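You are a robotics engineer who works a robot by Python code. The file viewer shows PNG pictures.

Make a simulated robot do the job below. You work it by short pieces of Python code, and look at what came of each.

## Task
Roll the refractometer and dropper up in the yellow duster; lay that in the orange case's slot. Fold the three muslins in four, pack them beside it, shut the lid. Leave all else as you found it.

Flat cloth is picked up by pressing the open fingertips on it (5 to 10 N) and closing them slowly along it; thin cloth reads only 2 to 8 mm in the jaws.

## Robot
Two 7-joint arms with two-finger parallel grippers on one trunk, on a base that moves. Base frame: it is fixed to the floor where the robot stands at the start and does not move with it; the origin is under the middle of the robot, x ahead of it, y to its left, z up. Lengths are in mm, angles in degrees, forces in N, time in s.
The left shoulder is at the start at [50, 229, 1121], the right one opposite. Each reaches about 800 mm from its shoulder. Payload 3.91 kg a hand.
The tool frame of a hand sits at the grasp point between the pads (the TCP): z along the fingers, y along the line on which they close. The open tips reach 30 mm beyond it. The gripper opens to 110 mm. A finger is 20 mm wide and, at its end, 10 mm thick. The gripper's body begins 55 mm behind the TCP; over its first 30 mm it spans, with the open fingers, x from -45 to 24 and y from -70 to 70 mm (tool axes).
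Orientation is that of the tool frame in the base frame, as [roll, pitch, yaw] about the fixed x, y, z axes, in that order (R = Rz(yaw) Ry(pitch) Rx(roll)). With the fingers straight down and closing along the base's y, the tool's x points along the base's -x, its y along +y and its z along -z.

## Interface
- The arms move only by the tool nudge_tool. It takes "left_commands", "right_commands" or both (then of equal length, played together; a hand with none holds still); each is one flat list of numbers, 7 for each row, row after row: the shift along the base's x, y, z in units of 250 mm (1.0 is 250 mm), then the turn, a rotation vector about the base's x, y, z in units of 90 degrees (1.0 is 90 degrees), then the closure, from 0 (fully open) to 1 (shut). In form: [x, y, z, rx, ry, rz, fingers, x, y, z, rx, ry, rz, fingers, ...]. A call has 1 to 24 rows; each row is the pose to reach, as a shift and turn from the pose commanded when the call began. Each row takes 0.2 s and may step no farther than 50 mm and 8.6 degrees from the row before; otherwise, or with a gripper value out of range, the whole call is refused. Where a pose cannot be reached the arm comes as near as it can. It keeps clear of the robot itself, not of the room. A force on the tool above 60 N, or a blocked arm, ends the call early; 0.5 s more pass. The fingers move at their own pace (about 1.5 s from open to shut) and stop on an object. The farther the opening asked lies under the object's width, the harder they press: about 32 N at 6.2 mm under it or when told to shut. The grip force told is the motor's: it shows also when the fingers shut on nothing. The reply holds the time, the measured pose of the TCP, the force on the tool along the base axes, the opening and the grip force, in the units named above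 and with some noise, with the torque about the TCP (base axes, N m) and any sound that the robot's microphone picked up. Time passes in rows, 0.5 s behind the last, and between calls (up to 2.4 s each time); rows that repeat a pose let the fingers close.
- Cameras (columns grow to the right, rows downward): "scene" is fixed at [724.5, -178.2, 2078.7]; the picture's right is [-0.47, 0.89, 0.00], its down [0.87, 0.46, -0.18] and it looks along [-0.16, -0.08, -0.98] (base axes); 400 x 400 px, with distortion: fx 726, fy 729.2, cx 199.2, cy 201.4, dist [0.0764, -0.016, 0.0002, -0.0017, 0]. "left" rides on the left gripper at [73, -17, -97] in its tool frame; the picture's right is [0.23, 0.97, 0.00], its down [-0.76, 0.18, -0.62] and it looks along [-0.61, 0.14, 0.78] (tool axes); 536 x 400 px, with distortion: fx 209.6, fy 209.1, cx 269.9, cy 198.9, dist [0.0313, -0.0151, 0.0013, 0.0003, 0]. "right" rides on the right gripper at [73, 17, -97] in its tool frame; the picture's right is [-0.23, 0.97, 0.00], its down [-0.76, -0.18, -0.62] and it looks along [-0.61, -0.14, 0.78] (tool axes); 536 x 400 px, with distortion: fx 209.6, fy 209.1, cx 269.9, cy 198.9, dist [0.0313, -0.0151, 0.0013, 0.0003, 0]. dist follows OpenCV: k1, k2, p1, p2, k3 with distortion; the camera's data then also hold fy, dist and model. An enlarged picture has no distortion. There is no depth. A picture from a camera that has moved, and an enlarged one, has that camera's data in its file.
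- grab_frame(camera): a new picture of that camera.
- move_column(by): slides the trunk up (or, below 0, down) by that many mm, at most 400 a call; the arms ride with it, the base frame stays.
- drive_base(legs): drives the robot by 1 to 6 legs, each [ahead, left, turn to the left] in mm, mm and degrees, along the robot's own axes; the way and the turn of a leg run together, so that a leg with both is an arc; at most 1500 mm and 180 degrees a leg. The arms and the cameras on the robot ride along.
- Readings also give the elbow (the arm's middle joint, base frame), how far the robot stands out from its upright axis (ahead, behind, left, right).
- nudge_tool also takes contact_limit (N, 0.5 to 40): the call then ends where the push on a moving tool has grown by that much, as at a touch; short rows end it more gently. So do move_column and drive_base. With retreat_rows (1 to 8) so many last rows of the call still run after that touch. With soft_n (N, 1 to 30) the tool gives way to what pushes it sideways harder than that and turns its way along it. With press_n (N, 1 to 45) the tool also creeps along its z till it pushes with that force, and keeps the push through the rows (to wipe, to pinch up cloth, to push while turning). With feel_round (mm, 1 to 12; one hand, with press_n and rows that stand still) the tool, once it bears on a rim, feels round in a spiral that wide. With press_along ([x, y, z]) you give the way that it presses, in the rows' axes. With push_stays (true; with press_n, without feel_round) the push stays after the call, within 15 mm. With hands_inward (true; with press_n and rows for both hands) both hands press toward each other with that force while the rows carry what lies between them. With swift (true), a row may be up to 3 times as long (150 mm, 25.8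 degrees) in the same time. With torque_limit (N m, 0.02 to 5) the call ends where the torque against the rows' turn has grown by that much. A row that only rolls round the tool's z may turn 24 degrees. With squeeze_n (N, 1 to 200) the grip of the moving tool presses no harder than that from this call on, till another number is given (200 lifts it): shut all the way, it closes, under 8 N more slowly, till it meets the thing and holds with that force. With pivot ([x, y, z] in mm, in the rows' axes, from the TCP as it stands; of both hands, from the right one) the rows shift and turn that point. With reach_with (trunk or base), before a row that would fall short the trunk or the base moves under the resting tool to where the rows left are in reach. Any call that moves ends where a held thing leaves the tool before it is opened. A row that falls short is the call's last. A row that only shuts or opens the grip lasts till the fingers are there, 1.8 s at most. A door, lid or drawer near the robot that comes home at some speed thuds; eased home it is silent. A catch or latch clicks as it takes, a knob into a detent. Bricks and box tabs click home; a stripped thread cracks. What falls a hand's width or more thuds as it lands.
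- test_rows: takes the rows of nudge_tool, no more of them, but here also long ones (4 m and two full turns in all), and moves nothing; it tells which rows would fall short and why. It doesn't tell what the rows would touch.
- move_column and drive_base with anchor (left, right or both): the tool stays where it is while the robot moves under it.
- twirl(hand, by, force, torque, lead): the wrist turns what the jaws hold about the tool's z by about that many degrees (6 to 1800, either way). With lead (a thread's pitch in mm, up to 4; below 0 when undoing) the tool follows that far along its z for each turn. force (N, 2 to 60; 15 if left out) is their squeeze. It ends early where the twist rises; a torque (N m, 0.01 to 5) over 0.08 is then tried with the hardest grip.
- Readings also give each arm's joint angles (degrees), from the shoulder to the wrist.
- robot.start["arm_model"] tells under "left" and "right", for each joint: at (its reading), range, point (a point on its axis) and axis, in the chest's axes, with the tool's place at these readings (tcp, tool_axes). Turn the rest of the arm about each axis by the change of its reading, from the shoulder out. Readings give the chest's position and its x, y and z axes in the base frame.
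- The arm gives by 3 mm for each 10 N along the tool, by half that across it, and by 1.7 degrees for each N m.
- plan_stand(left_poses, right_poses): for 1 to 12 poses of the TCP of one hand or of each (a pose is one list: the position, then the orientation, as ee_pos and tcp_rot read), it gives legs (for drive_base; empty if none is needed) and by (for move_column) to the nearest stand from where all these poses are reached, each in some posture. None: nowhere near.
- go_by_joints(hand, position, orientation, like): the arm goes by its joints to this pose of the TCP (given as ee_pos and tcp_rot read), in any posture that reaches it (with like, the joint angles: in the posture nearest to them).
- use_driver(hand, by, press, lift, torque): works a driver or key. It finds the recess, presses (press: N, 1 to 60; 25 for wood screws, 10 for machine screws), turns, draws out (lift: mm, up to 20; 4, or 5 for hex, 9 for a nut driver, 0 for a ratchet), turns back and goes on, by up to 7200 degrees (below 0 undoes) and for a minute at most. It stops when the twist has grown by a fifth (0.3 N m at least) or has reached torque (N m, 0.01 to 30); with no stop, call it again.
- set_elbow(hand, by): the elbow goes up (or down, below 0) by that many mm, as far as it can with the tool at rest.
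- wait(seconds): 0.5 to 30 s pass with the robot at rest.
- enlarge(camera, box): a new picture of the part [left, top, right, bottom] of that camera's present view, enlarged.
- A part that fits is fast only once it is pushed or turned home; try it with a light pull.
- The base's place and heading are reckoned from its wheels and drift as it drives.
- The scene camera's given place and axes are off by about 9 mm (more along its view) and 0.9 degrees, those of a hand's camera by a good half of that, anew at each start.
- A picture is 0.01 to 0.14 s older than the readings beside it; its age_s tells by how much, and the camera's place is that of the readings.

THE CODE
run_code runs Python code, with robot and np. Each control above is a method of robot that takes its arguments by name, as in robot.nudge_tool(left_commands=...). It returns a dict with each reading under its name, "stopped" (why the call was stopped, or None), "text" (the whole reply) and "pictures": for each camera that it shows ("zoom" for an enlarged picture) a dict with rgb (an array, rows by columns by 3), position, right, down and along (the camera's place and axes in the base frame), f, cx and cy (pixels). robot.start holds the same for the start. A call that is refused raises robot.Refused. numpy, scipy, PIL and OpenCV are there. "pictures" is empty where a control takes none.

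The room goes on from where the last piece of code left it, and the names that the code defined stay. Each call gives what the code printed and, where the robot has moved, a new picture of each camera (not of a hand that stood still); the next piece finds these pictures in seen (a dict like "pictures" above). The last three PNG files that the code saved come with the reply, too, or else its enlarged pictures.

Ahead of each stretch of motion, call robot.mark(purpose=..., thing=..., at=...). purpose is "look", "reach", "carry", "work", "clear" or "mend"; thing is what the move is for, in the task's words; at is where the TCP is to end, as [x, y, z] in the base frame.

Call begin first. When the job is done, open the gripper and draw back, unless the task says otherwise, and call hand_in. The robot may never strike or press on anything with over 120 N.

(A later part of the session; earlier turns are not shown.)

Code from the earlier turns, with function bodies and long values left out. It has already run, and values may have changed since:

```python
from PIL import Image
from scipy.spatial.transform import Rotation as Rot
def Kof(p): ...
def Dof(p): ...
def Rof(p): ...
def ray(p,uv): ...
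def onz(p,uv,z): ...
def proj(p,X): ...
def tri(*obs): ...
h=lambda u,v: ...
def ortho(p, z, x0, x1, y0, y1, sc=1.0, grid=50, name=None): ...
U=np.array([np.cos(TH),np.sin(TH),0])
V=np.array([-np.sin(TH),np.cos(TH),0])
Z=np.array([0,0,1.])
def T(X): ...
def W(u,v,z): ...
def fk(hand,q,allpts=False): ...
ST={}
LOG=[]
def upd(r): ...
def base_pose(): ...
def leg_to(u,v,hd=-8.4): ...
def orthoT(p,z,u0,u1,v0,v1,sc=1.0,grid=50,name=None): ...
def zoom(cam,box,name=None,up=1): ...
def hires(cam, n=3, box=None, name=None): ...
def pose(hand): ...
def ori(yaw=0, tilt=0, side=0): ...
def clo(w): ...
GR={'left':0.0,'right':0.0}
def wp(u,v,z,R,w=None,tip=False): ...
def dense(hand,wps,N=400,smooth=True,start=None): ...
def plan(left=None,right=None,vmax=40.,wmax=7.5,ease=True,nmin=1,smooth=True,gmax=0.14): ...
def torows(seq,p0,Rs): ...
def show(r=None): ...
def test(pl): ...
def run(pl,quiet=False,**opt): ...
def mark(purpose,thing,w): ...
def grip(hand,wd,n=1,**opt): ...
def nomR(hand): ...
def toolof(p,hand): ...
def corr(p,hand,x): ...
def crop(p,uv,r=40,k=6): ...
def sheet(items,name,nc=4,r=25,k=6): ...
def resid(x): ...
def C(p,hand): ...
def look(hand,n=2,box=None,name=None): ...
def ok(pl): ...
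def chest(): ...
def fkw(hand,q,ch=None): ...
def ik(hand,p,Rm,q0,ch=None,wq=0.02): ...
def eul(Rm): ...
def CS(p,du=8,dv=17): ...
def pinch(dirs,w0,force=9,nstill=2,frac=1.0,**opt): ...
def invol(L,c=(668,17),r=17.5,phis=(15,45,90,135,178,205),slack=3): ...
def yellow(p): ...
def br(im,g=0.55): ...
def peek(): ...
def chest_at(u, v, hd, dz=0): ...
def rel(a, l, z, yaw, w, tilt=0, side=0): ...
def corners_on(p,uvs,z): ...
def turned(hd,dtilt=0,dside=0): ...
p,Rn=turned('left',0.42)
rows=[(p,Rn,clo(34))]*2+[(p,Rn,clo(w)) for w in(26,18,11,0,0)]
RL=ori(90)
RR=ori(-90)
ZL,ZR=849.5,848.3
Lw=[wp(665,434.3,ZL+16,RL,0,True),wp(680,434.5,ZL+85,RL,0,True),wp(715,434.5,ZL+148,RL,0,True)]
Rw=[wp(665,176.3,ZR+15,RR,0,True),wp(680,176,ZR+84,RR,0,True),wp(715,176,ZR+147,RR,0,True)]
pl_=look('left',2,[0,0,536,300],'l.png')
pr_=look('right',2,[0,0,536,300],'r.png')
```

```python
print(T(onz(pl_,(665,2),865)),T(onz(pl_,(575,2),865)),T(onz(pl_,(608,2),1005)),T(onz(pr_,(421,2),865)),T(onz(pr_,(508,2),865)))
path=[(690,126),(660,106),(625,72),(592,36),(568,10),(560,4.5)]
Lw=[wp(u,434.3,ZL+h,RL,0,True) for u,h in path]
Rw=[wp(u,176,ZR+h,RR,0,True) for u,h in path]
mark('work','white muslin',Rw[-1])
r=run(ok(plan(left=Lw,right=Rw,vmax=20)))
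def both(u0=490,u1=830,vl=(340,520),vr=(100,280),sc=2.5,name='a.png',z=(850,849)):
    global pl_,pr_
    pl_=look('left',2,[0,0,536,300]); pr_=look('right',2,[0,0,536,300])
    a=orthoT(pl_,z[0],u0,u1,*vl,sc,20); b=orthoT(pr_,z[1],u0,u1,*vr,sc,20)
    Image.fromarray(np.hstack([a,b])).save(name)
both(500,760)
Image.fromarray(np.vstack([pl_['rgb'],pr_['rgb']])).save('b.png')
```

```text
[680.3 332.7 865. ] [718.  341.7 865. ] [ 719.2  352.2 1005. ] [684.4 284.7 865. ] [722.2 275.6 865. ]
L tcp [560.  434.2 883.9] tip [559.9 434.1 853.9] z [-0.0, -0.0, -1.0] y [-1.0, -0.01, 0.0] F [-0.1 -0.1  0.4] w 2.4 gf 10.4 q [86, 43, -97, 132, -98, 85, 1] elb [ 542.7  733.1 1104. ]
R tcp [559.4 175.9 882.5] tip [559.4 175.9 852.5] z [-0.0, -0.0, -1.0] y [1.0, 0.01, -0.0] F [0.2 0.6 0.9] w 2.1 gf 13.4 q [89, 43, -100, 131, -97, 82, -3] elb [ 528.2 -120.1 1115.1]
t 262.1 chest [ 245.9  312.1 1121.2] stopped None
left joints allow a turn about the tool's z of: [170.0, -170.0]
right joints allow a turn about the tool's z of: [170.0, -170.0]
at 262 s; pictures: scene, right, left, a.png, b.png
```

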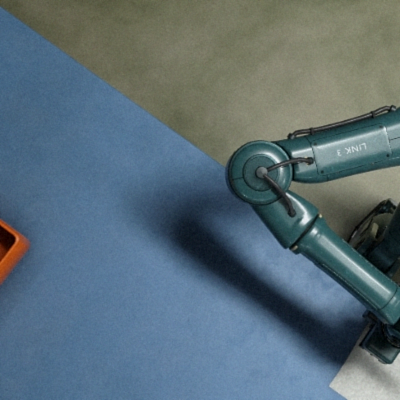

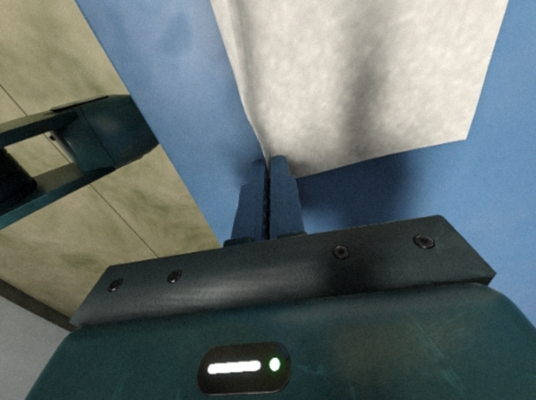

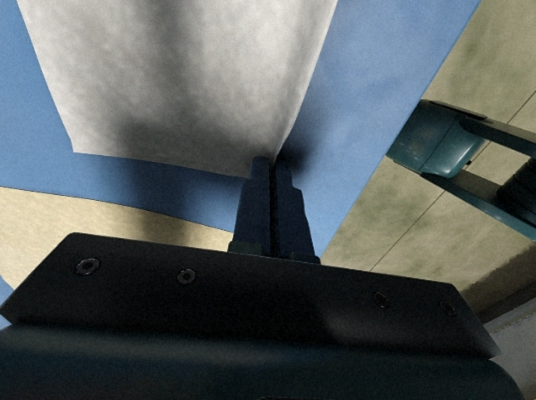

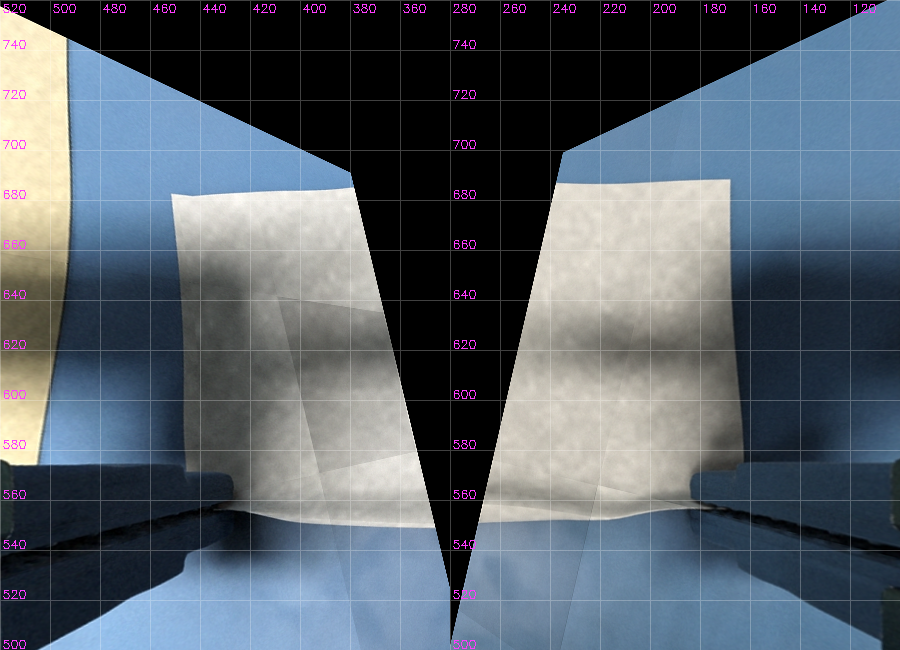

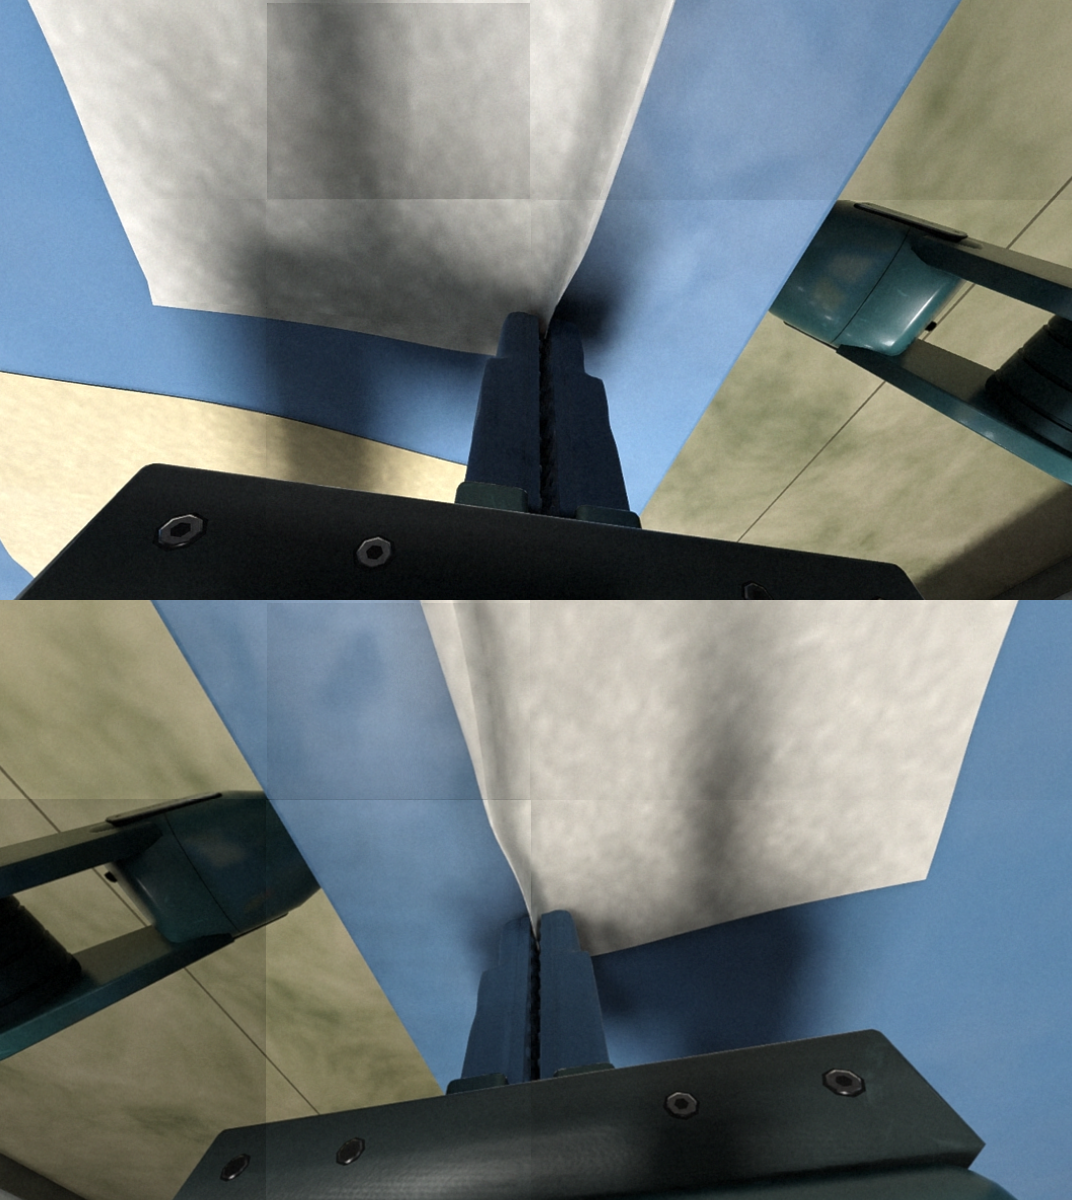

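```python
def try_inline(un,uf,v,tl,near='left',z=851):
    Rn=ori(0,tl); 
    if near=='left':
        Lw=[wp(552,434,890,ori(90),30,True),wp(un-10,400,930,ori(45,tl/2),30,True),wp(un,v,915,ori(0,tl),30,True),wp(un,v,z,ori(0,tl),30,True)]
        Rw=[wp(552,176,890,ori(-90),30,True),wp(650,200,930,ori(-135,-tl/2),30,True),wp(uf,v,915,ori(-180,-tl),30,True),wp(uf,v,z,ori(-180,-tl),30,True)]
    else:
        Rw=[wp(552,176,890,ori(-90),30,True),wp(un-10,210,930,ori(-45,tl/2),30,True),wp(un,v,915,ori(0,tl),30,True),wp(un,v,z,ori(0,tl),30,True)]
        Lw=[wp(552,434,890,ori(90),30,True),wp(650,410,930,ori(135,-tl/2),30,True),wp(uf,v,915,ori(180,-tl),30,True),wp(uf,v,z,ori(180,-tl),30,True)]
    try: ok(plan(left=Lw,right=Rw)); return 'ok'
    except RuntimeError as e: return str(e)[:500]
for tl in(0,3,6,10):
    print(tl,try_inline(559,673,307,tl))
```

```text
0 ok
3 ok
6 ok
10 ok
at 262 s; pictures: scene
```

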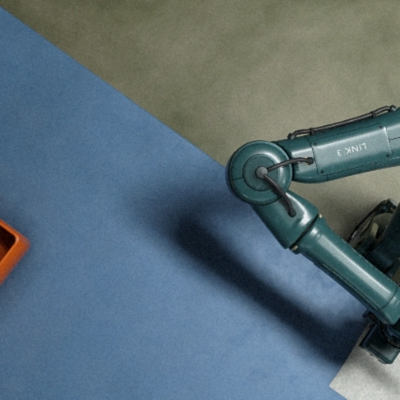

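```python
for d in(105,95,85,70,30):
    print(d,try_inline(559,559+d,307,0))
```

```text
105 ok
95 ok
85 ok
70 left hand would fall short: row 16 (row 16: the arm would meet the other arm; short by 31.0 mm and 0.0 degrees; another posture of the arm reaches the last pose; with reach_with the robot looks for a place from which the rows are in reach)
right hand would fall short: row 15, 16 (row 15: the arm would meet the other arm; short by 9.0 mm and 2.0 degrees; another posture of the arm reaches the last pose; with reach_with the robot looks for a place from which the rows are in reach)
30 left hand would fall short: row 14, 15 (row 14: the arm would meet the other arm; short by 11.0 mm and 5.0 degrees; another posture of the arm reaches the last pose; with reach_with the robot looks for a place from which the rows are in reach)
right hand would fall short: row 14, 15 (row 14: the arm would meet the other arm; short by 9.0 mm and 2.0 degrees; another posture of the arm reaches the last pose; with reach_with the robot looks for a place from which the rows are in reach)
at 262 s; pictures: scene
```

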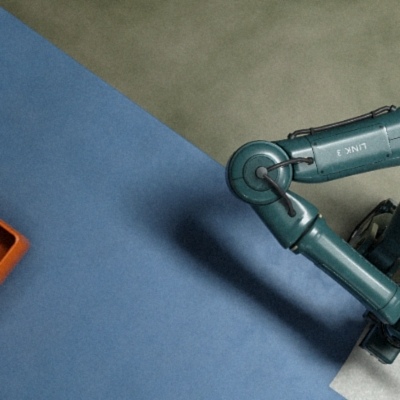

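```python
def release_brush(d,ws=None,hands=('left','right'),h=3.5,reach=22,zt=None):
    # open with the trailing finger still, then push the upright fold over in direction d (table axes)
    d=np.array(d,float); dv=U*d[0]+V*d[1]; out={}
    for hd in hands:
        p,Rm=pose(hd); z0=(zt or {'left':ZL,'right':ZR})[hd]; tipz=(p+30*Rm[:,2])[2]; dz=z0+h-tipz
        out[hd]=[(p+dv*3,Rm,clo(10)),(p+dv*7+Z*dz*0.5,Rm,clo(19)),(p+dv*(reach-7)+Z*dz,Rm,clo(19)),(p+dv*reach+Z*dz,Rm,clo(19)),(p+dv*(reach+5)+Z*(dz+7),Rm,clo(19))]
    return out
pl=ok(release_brush((-1,0)))
mark('clear','white muslin',pl['right'][-1])
r=run(pl,quiet=True)
Lw=[wp(536,430,885,ori(88),26,True),wp(549,385,915,ori(45),34,True),wp(559,307,888,ori(0),34,True)]
Rw=[wp(540,178,884,ori(-92),26,True),wp(640,215,914,ori(-135),34,True),wp(673,307,887,ori(-180),34,True)]
mark('reach','white muslin',wp(559,307,851,ori(0),34,True))
r=run(ok(plan(left=Lw,right=Rw,vmax=40)))
def inline(u0=500,u1=740,v0=120,v1=490,sc=2.5,name='a.png',z=(851,850)):
    global pl_,pr_
    pl_=look('left',2,[0,0,536,300]); pr_=look('right',2,[0,0,536,300])
    a=orthoT(pl_,z[0],u0,u1,v0,v1,sc,20); b=orthoT(pr_,z[1],u0,u1,v0,v1,sc,20)
    Image.fromarray(np.vstack([b,a])).save(name)
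inline()
```

```text
L tcp [558.7 306.8 918.5] tip [558.7 306.6 888.5] z [-0.0, -0.01, -1.0] y [0.0, 1.0, -0.01] F [-0.3  0.2  0.4] w 32.4 gf 0.1 q [89, 17, -92, 118, -92, 88, -78] elb [ 604.2  604.6 1117.1]
R tcp [672.9 307.4 918.1] tip [672.9 307.2 888.1] z [0.0, -0.01, -1.0] y [0.0, -1.0, 0.01] F [-0.1  0.3  0.4] w 33.9 gf 0.0 q [92, 15, -95, 95, -88, 85, 79] elb [ 595.7   18.1 1133. ]
t 267.4 chest [ 246.   312.1 1121.1] stopped None
left joints allow a turn about the tool's z of: [90.0, -250.0]
right joints allow a turn about the tool's z of: [90.0, -250.0]
at 267 s; pictures: scene, right, left, a.png
```

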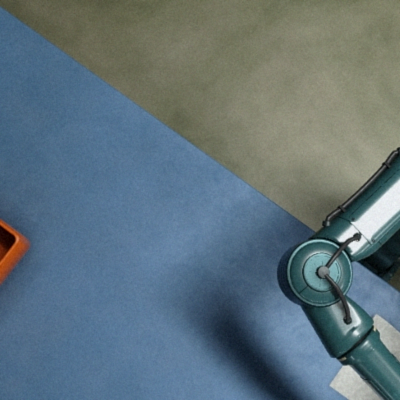

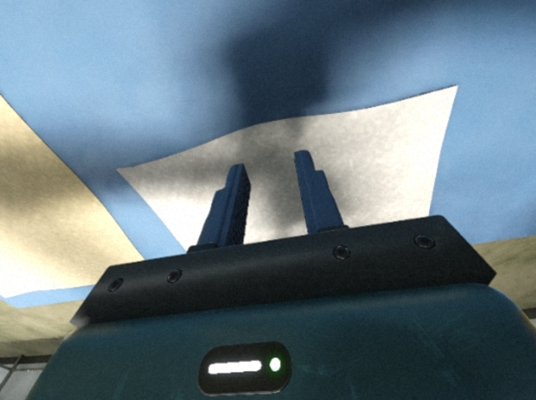

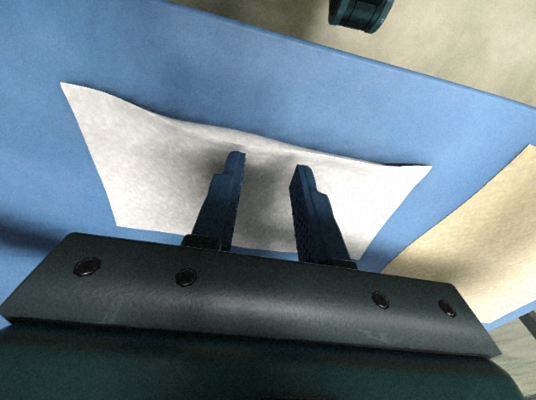

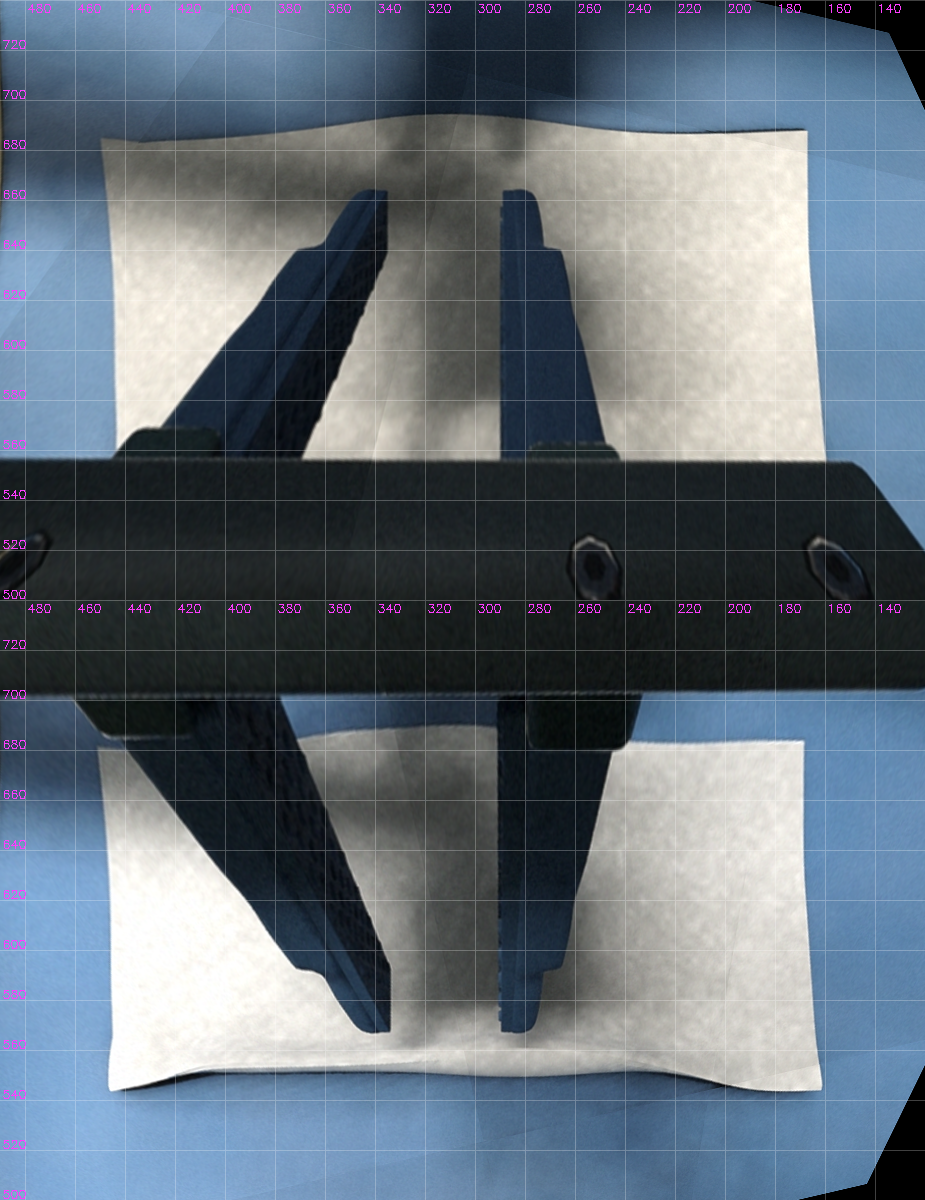

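```python
def zero_ft():
    global FT0
    FT0={h:(np.array(ST[h+'_force']),np.array(ST[h+'_ft_torque'])) for h in('left','right')}
def bearing(hd):
    p,Rm=pose(hd); F=np.array(ST[hd+'_force'])-FT0[hd][0]; tq=np.array(ST[hd+'_ft_torque'])-FT0[hd][1]
    tq=tq-np.cross(Rm[:,2]*0.03,F)       # about the tips
    y=Rm[:,1]; ax=np.cross(y,Z); e=1000*(tq@ax)/max(F[2],1)
    return F[2],e,ax                      # e>0: the finger on the +y side bears
zero_ft(); print(FT0)
RN=ori(-2.5);RF=ori(-182.5)
Lw=[wp(562,304.5,858,RN,None,True),wp(562,304.5,848,RN,None,True)]
Rw=[wp(667,308.5,857,RF,None,True),wp(667,308.5,846.8,RF,None,True)]
pl=ok(plan(left=Lw,right=Rw,vmax=13))
mark('reach','white muslin',Lw[-1])
r=run(pl)
for h in('left','right'): print(h,bearing(h)[:2],ST[h+'_ft_torque'])
```

```text
{'left': (array([-0.3,  0.2,  0.4]), array([-0. , -0.1,  0. ])), 'right': (array([-0.1,  0.3,  0.4]), array([-0., -0.,  0.]))}
L tcp [561.7 303.8 881. ] tip [561.9 304.  851. ] z [0.0, 0.01, -1.0] y [0.04, 1.0, 0.01] F [-0.6  0.7  7.5] w 32.4 gf 0.0 q [86, 16, -96, 116, -97, 86, -80] elb [ 604.   598.6 1098. ]
R tcp [666.8 308.  879.4] tip [666.9 308.2 849.4] z [0.0, 0.01, -1.0] y [-0.05, -1.0, -0.01] F [0.9 0.4 6.4] w 33.9 gf 0.0 q [89, 15, -98, 95, -92, 82, 83] elb [ 595.6   18.3 1112.2]
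t 268.7 chest [ 245.   312.1 1121.3] stopped None
left joints allow a turn about the tool's z of: [90.0, -150.0]
right joints allow a turn about the tool's z of: [90.0, -180.0]
left (np.float64(7.1), np.float64(0.8175066689051439)) [-0.01, -0.02, 0.01]
right (np.float64(6.0), np.float64(19.254835571184106)) [-0.15, -0.01, 0.03]
at 269 s; pictures: scene, right, left
```

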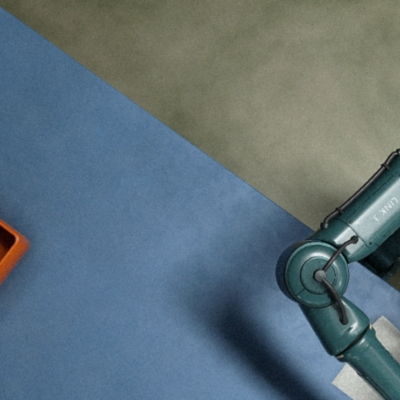

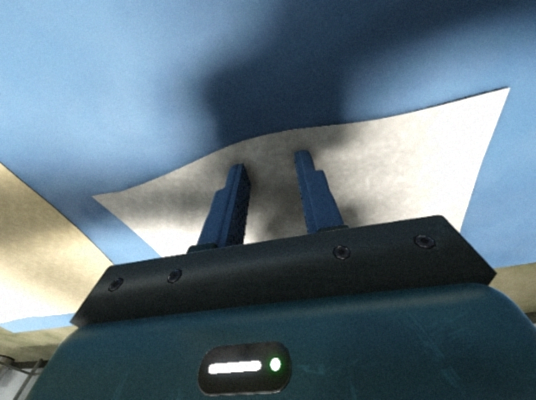

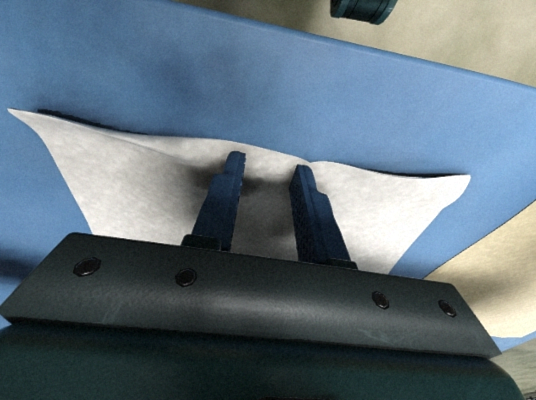

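```python
def level_close(hands=('left','right'),force=10,ws=(26,18,11,0,0,0),shift=None):
    pl={}
    for hd in hands:
        F,e,ax=bearing(hd); p,Rm=pose(hd); tip=p+30*Rm[:,2]
        ang=np.sign(e)*0.42 if abs(e)>16 else e/16*0.28
        Rn=Rot.from_rotvec(np.radians(ang)*ax/np.linalg.norm(ax)).as_matrix()@Rm
        q=tip-30*Rn[:,2]-Z*np.clip((force-F)/2.4,-2,4); w0=ST[hd+'_gripper_width']
        sh=np.zeros(3) if shift is None else np.array(shift.get(hd,np.zeros(3)))
        pl[hd]=[(q,Rn,GR[hd])]*2+[(q+sh*(w0-max(w,3))/2,Rn,clo(w)) for w in ws]
        print(hd,'F %.1f e %.0f turn %.2f'%(F,e,ang))
    return run(pl)
mark('reach','white muslin',pose('left')[0])
r=level_close()
peek(); inline(name='b.png')
```

```text
left F 7.1 e 1 turn 0.01
right F 6.0 e 19 turn 0.42
L tcp [562.6 304.6 880.9] tip [562.7 304.6 850.9] z [0.0, -0.0, -1.0] y [0.05, 1.0, 0.0] F [-0.3  1.6 10.4] w 0.3 gf 2.3 q [86, 16, -96, 116, -97, 85, -81] elb [ 603.7  600.6 1097. ]
R tcp [666.6 309.2 879.2] tip [666.7 309.2 849.2] z [0.01, -0.0, -1.0] y [-0.05, -1.0, 0.0] F [0.3 1.2 8.5] w 2.1 gf 10.4 q [89, 14, -98, 95, -92, 82, 83] elb [ 596.5   20.5 1112.1]
t 275.8 chest [ 245.1  312.4 1120.9] stopped None
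left_mean force: [-0.12, 1.47, 10.61]
right_mean force: [0.26, 0.82, 8.73]
left joints allow a turn about the tool's z of: [90.0, -150.0]
right joints allow a turn about the tool's z of: [90.0, -250.0]
at 276 s; pictures: scene, right, left, a.png, b.png
```

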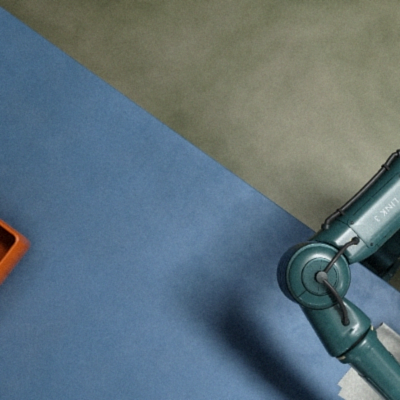

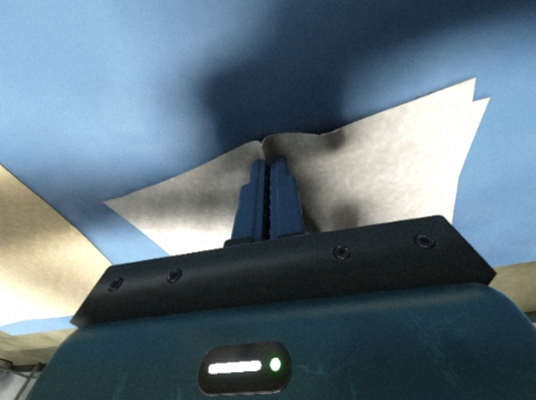

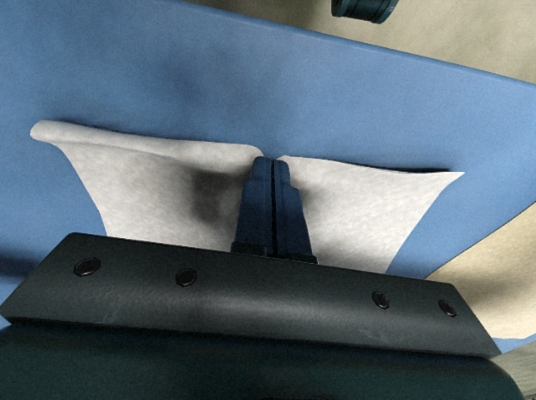

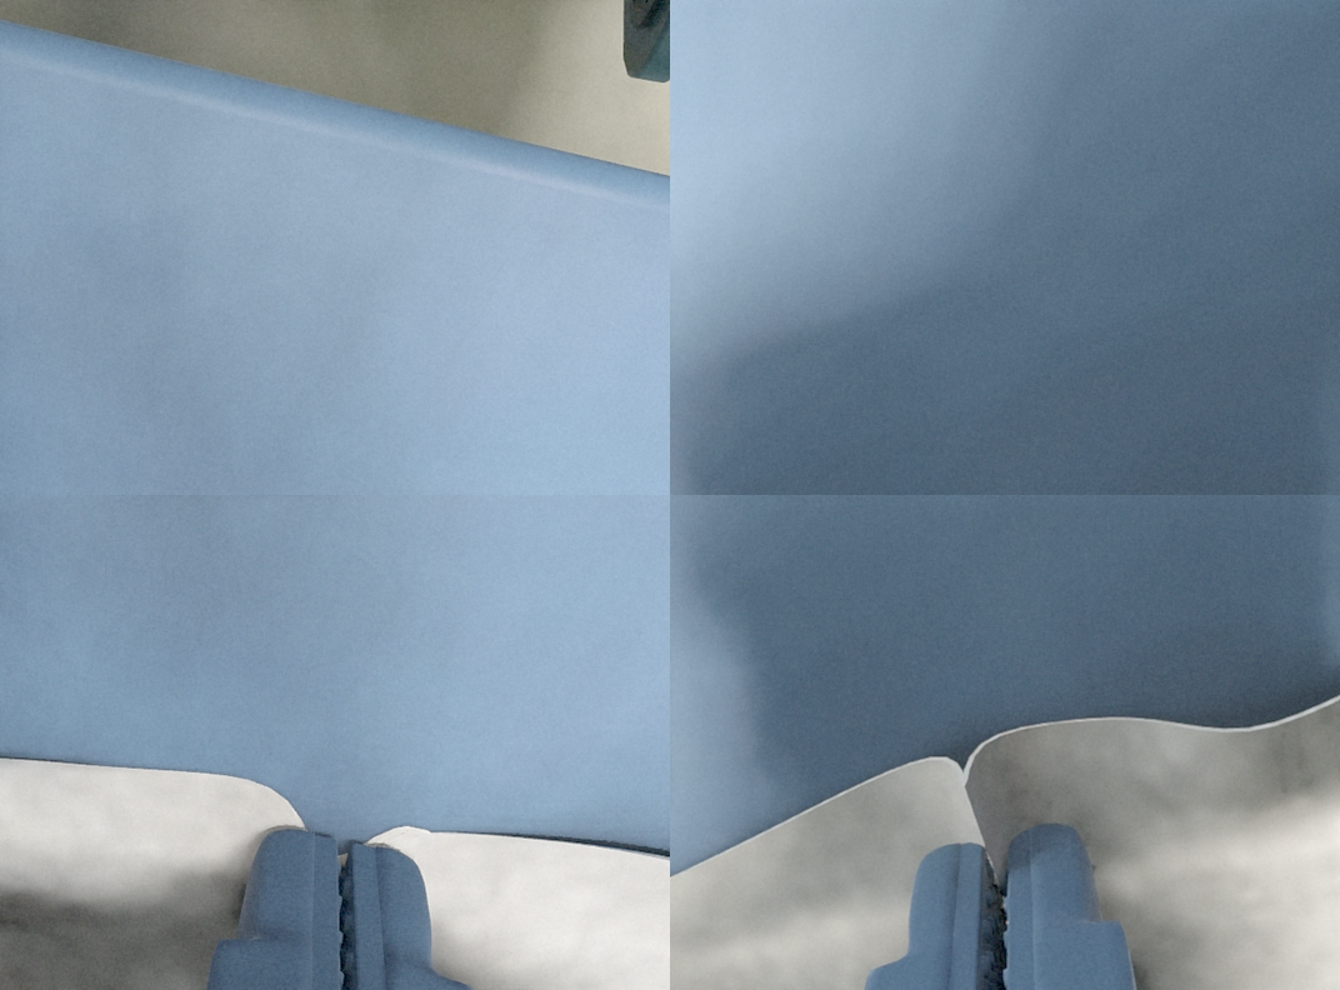

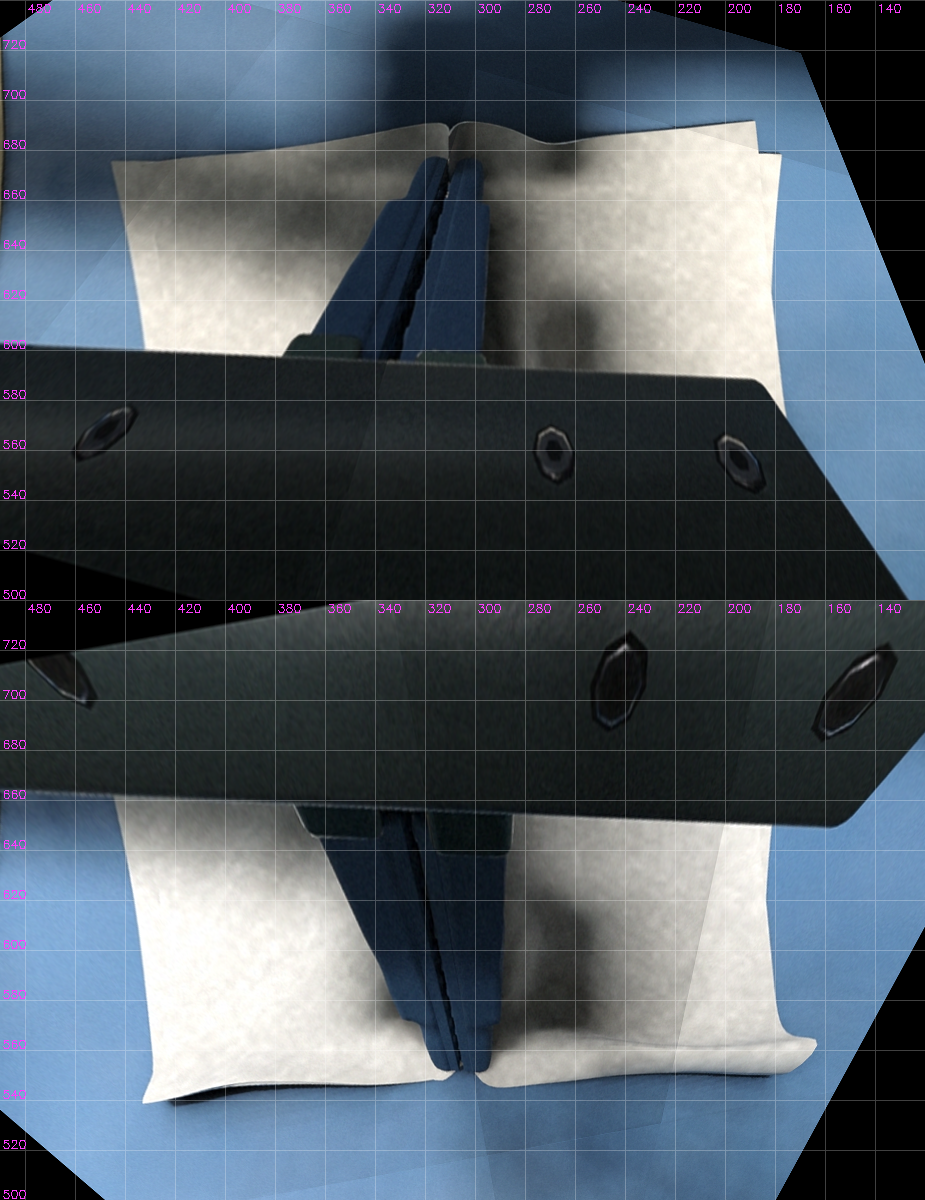

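```python
a=zoom('left',[235,135,305,188]); b=zoom('right',[235,120,305,173])
Image.fromarray(br(np.hstack([a['rgb'],b['rgb']]),0.5)).resize((1500,560),Image.LANCZOS).save('a.png')
Image.fromarray(np.vstack([pl_['rgb'],pr_['rgb']])).save('b.png')
```

```text
at 276 s; pictures: a.png, b.png
```

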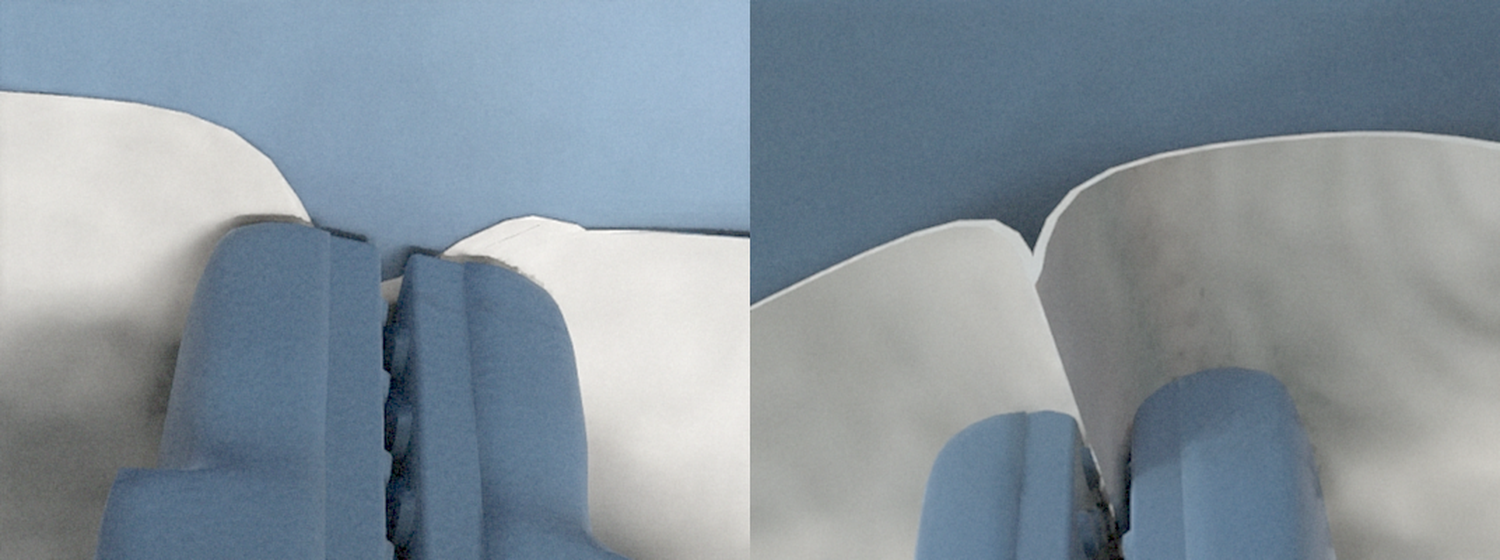

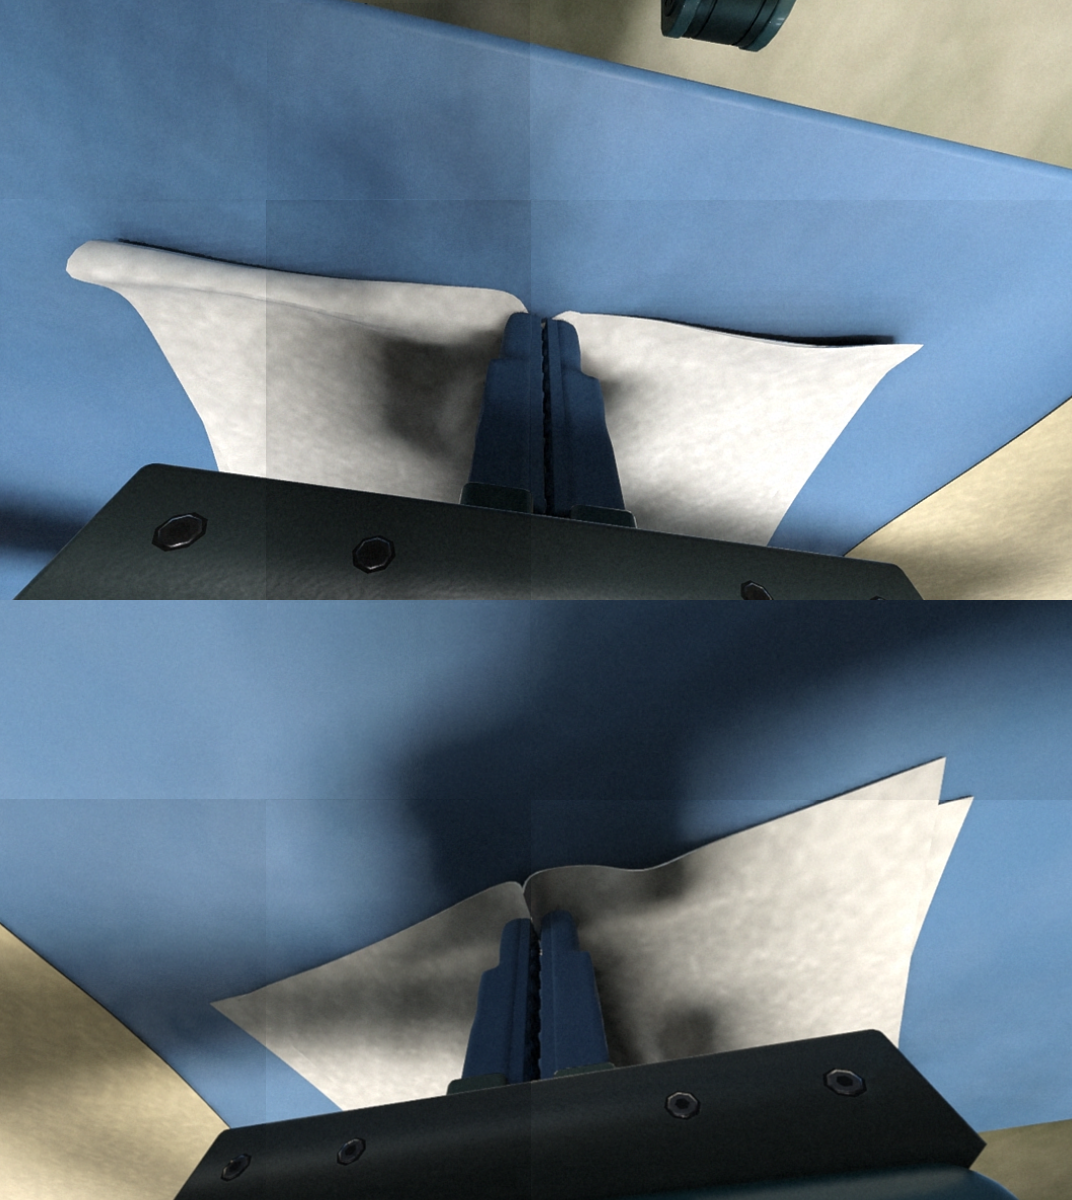

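```python
Lw=[wp(562.6,304.6,851+4.5+22,RN,0,True)]
Rw=[wp(666.6,309.2,849.2+3.5+22,RF,0,True)]
mark('work','white muslin',Lw[-1])
r=run(ok(plan(left=Lw,right=Rw,vmax=9)))
inline(name='a.png')
Image.fromarray(np.vstack([pl_['rgb'],pr_['rgb']])).save('b.png')
```

```text
L tcp [561.9 304.2 901.5] tip [561.9 304.2 871.5] z [-0.0, -0.0, -1.0] y [0.04, 1.0, -0.0] F [-0.4 -0.2 -0.2] w 0.0 gf 0.1 q [88, 16, -94, 117, -94, 87, -81] elb [ 604.7  601.9 1108.1]
R tcp [667.1 308.6 898.7] tip [667.  308.7 868.7] z [-0.0, 0.0, -1.0] y [-0.04, -1.0, -0.0] F [-0.3  0.2  0.2] w 2.1 gf 10.1 q [90, 15, -96, 96, -90, 84, 82] elb [ 595.9   17.2 1121.1]
t 276.9 chest [ 246.2  312.  1120.9] stopped stopped in row 4 (left hand): the held thing left the tool; the commanded pose is now the measured one
left joints allow a turn about the tool's z of: [90.0, -150.0]
right joints allow a turn about the tool's z of: [90.0, -250.0]
stopped in row 4 (left hand): the held thing left the tool; the commanded pose is now the measured one
at 277 s; pictures: scene, right, left, a.png, b.png
```

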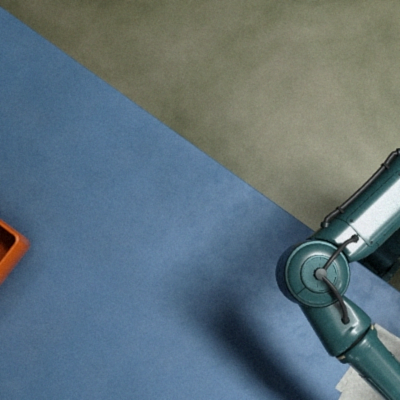

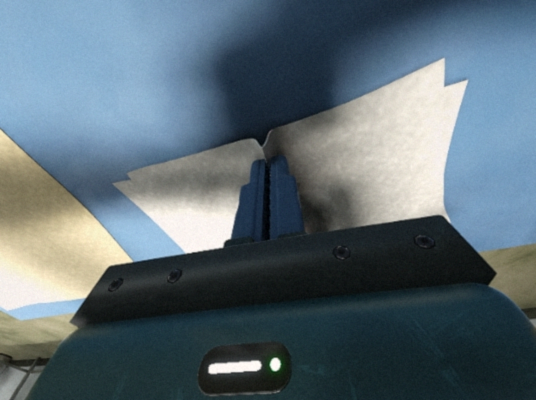

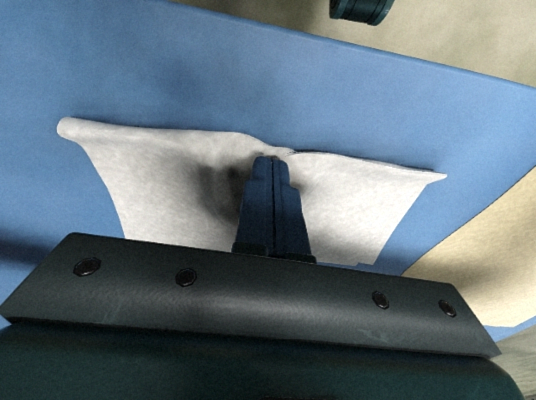

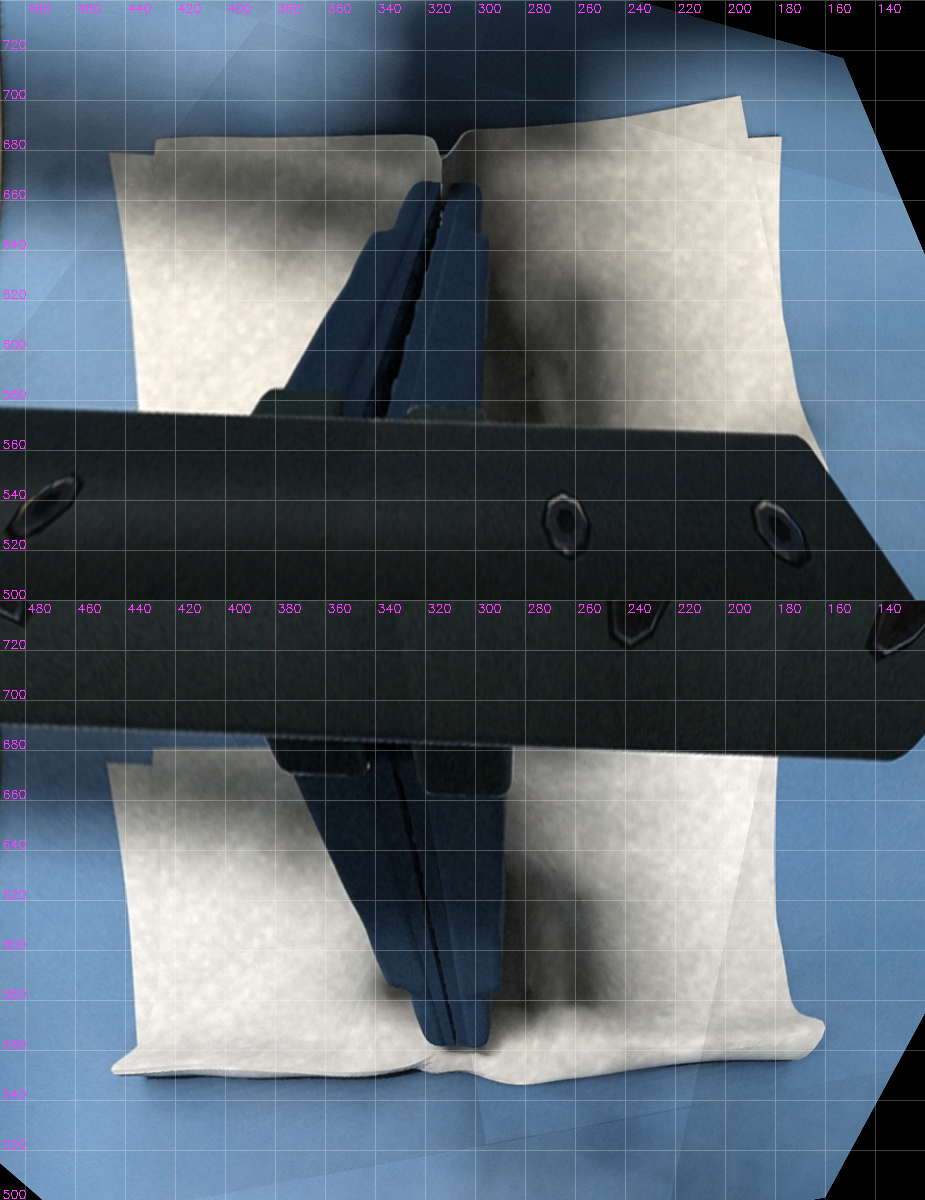

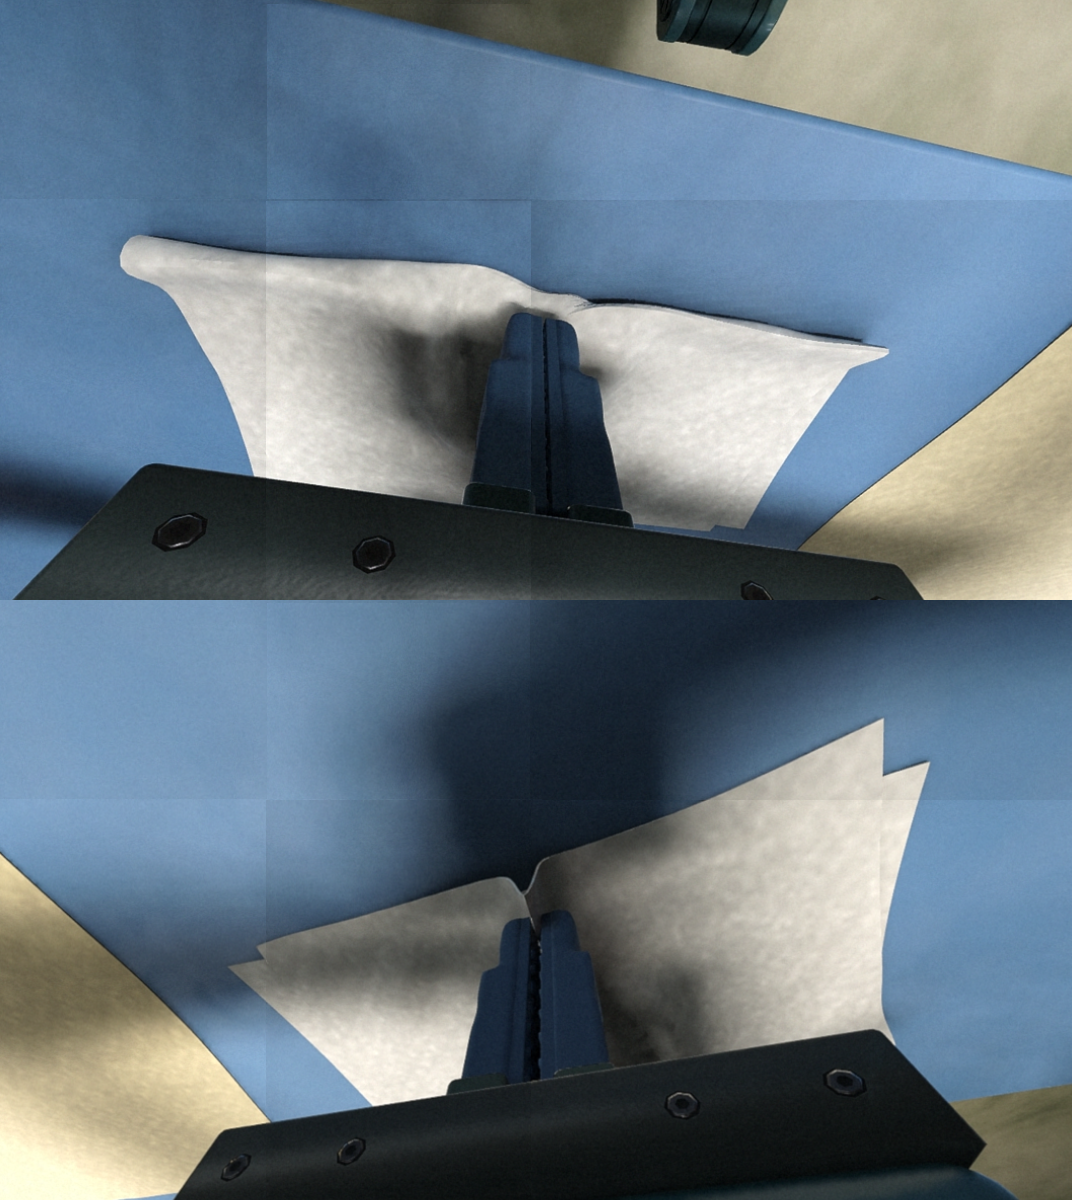

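```python
RFl=Rot.from_rotvec(np.radians(0.4)*np.cross(RF[:,1],Z)).as_matrix()@RF
rows=[wp(667,309,860,RFl,0,True),wp(667,309,852,RFl,0,True),wp(667,309,847.6,RFl,0,True),wp(667,309,847.6,RFl,10,True),wp(667,309,847.6,RFl,19,True),wp(667,309,847.6,RFl,28,True),wp(667,309,847.6,RFl,28,True),wp(667,309,858,RFl,28,True),wp(667,307,880,RFl,28,True)]
mark('mend','white muslin',rows[3])
r=run(ok({'right':rows}),quiet=True)
Lw=[wp(556,325,900,ori(10),14,True),wp(553,385,915,ori(45),28,True),wp(556,430,890,ori(90),32,True)]
Rw=[wp(664,290,902,ori(-175),30,True),wp(630,215,914,ori(-135),32,True),wp(560,180,889,ori(-90),32,True)]
mark('mend','white muslin',Rw[-1])
r=run(ok(plan(left=Lw,right=Rw,vmax=40)))
both(500,720)
Image.fromarray(np.vstack([pl_['rgb'],pr_['rgb']])).save('b.png')
```

```text
L tcp [555.4 429.9 919.4] tip [555.4 429.9 889.4] z [0.0, -0.0, -1.0] y [-1.0, 0.0, -0.0] F [-0.6  0.   0.3] w 31.2 gf 0.0 q [90, 42, -92, 133, -92, 88, 2] elb [ 545.1  730.5 1118.2]
R tcp [560.3 179.3 919.4] tip [560.4 179.3 889.4] z [0.0, 0.0, -1.0] y [1.0, -0.01, 0.0] F [-0.3  0.7  0.1] w 30.6 gf 0.0 q [92, 43, -95, 132, -91, 86, -2] elb [ 528.2 -119.2 1128.1]
t 283.4 chest [ 246.2  312.  1121. ] stopped None
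left joints allow a turn about the tool's z of: [170.0, -170.0]
right joints allow a turn about the tool's z of: [170.0, -170.0]
at 283 s; pictures: scene, right, left, a.png, b.png
```

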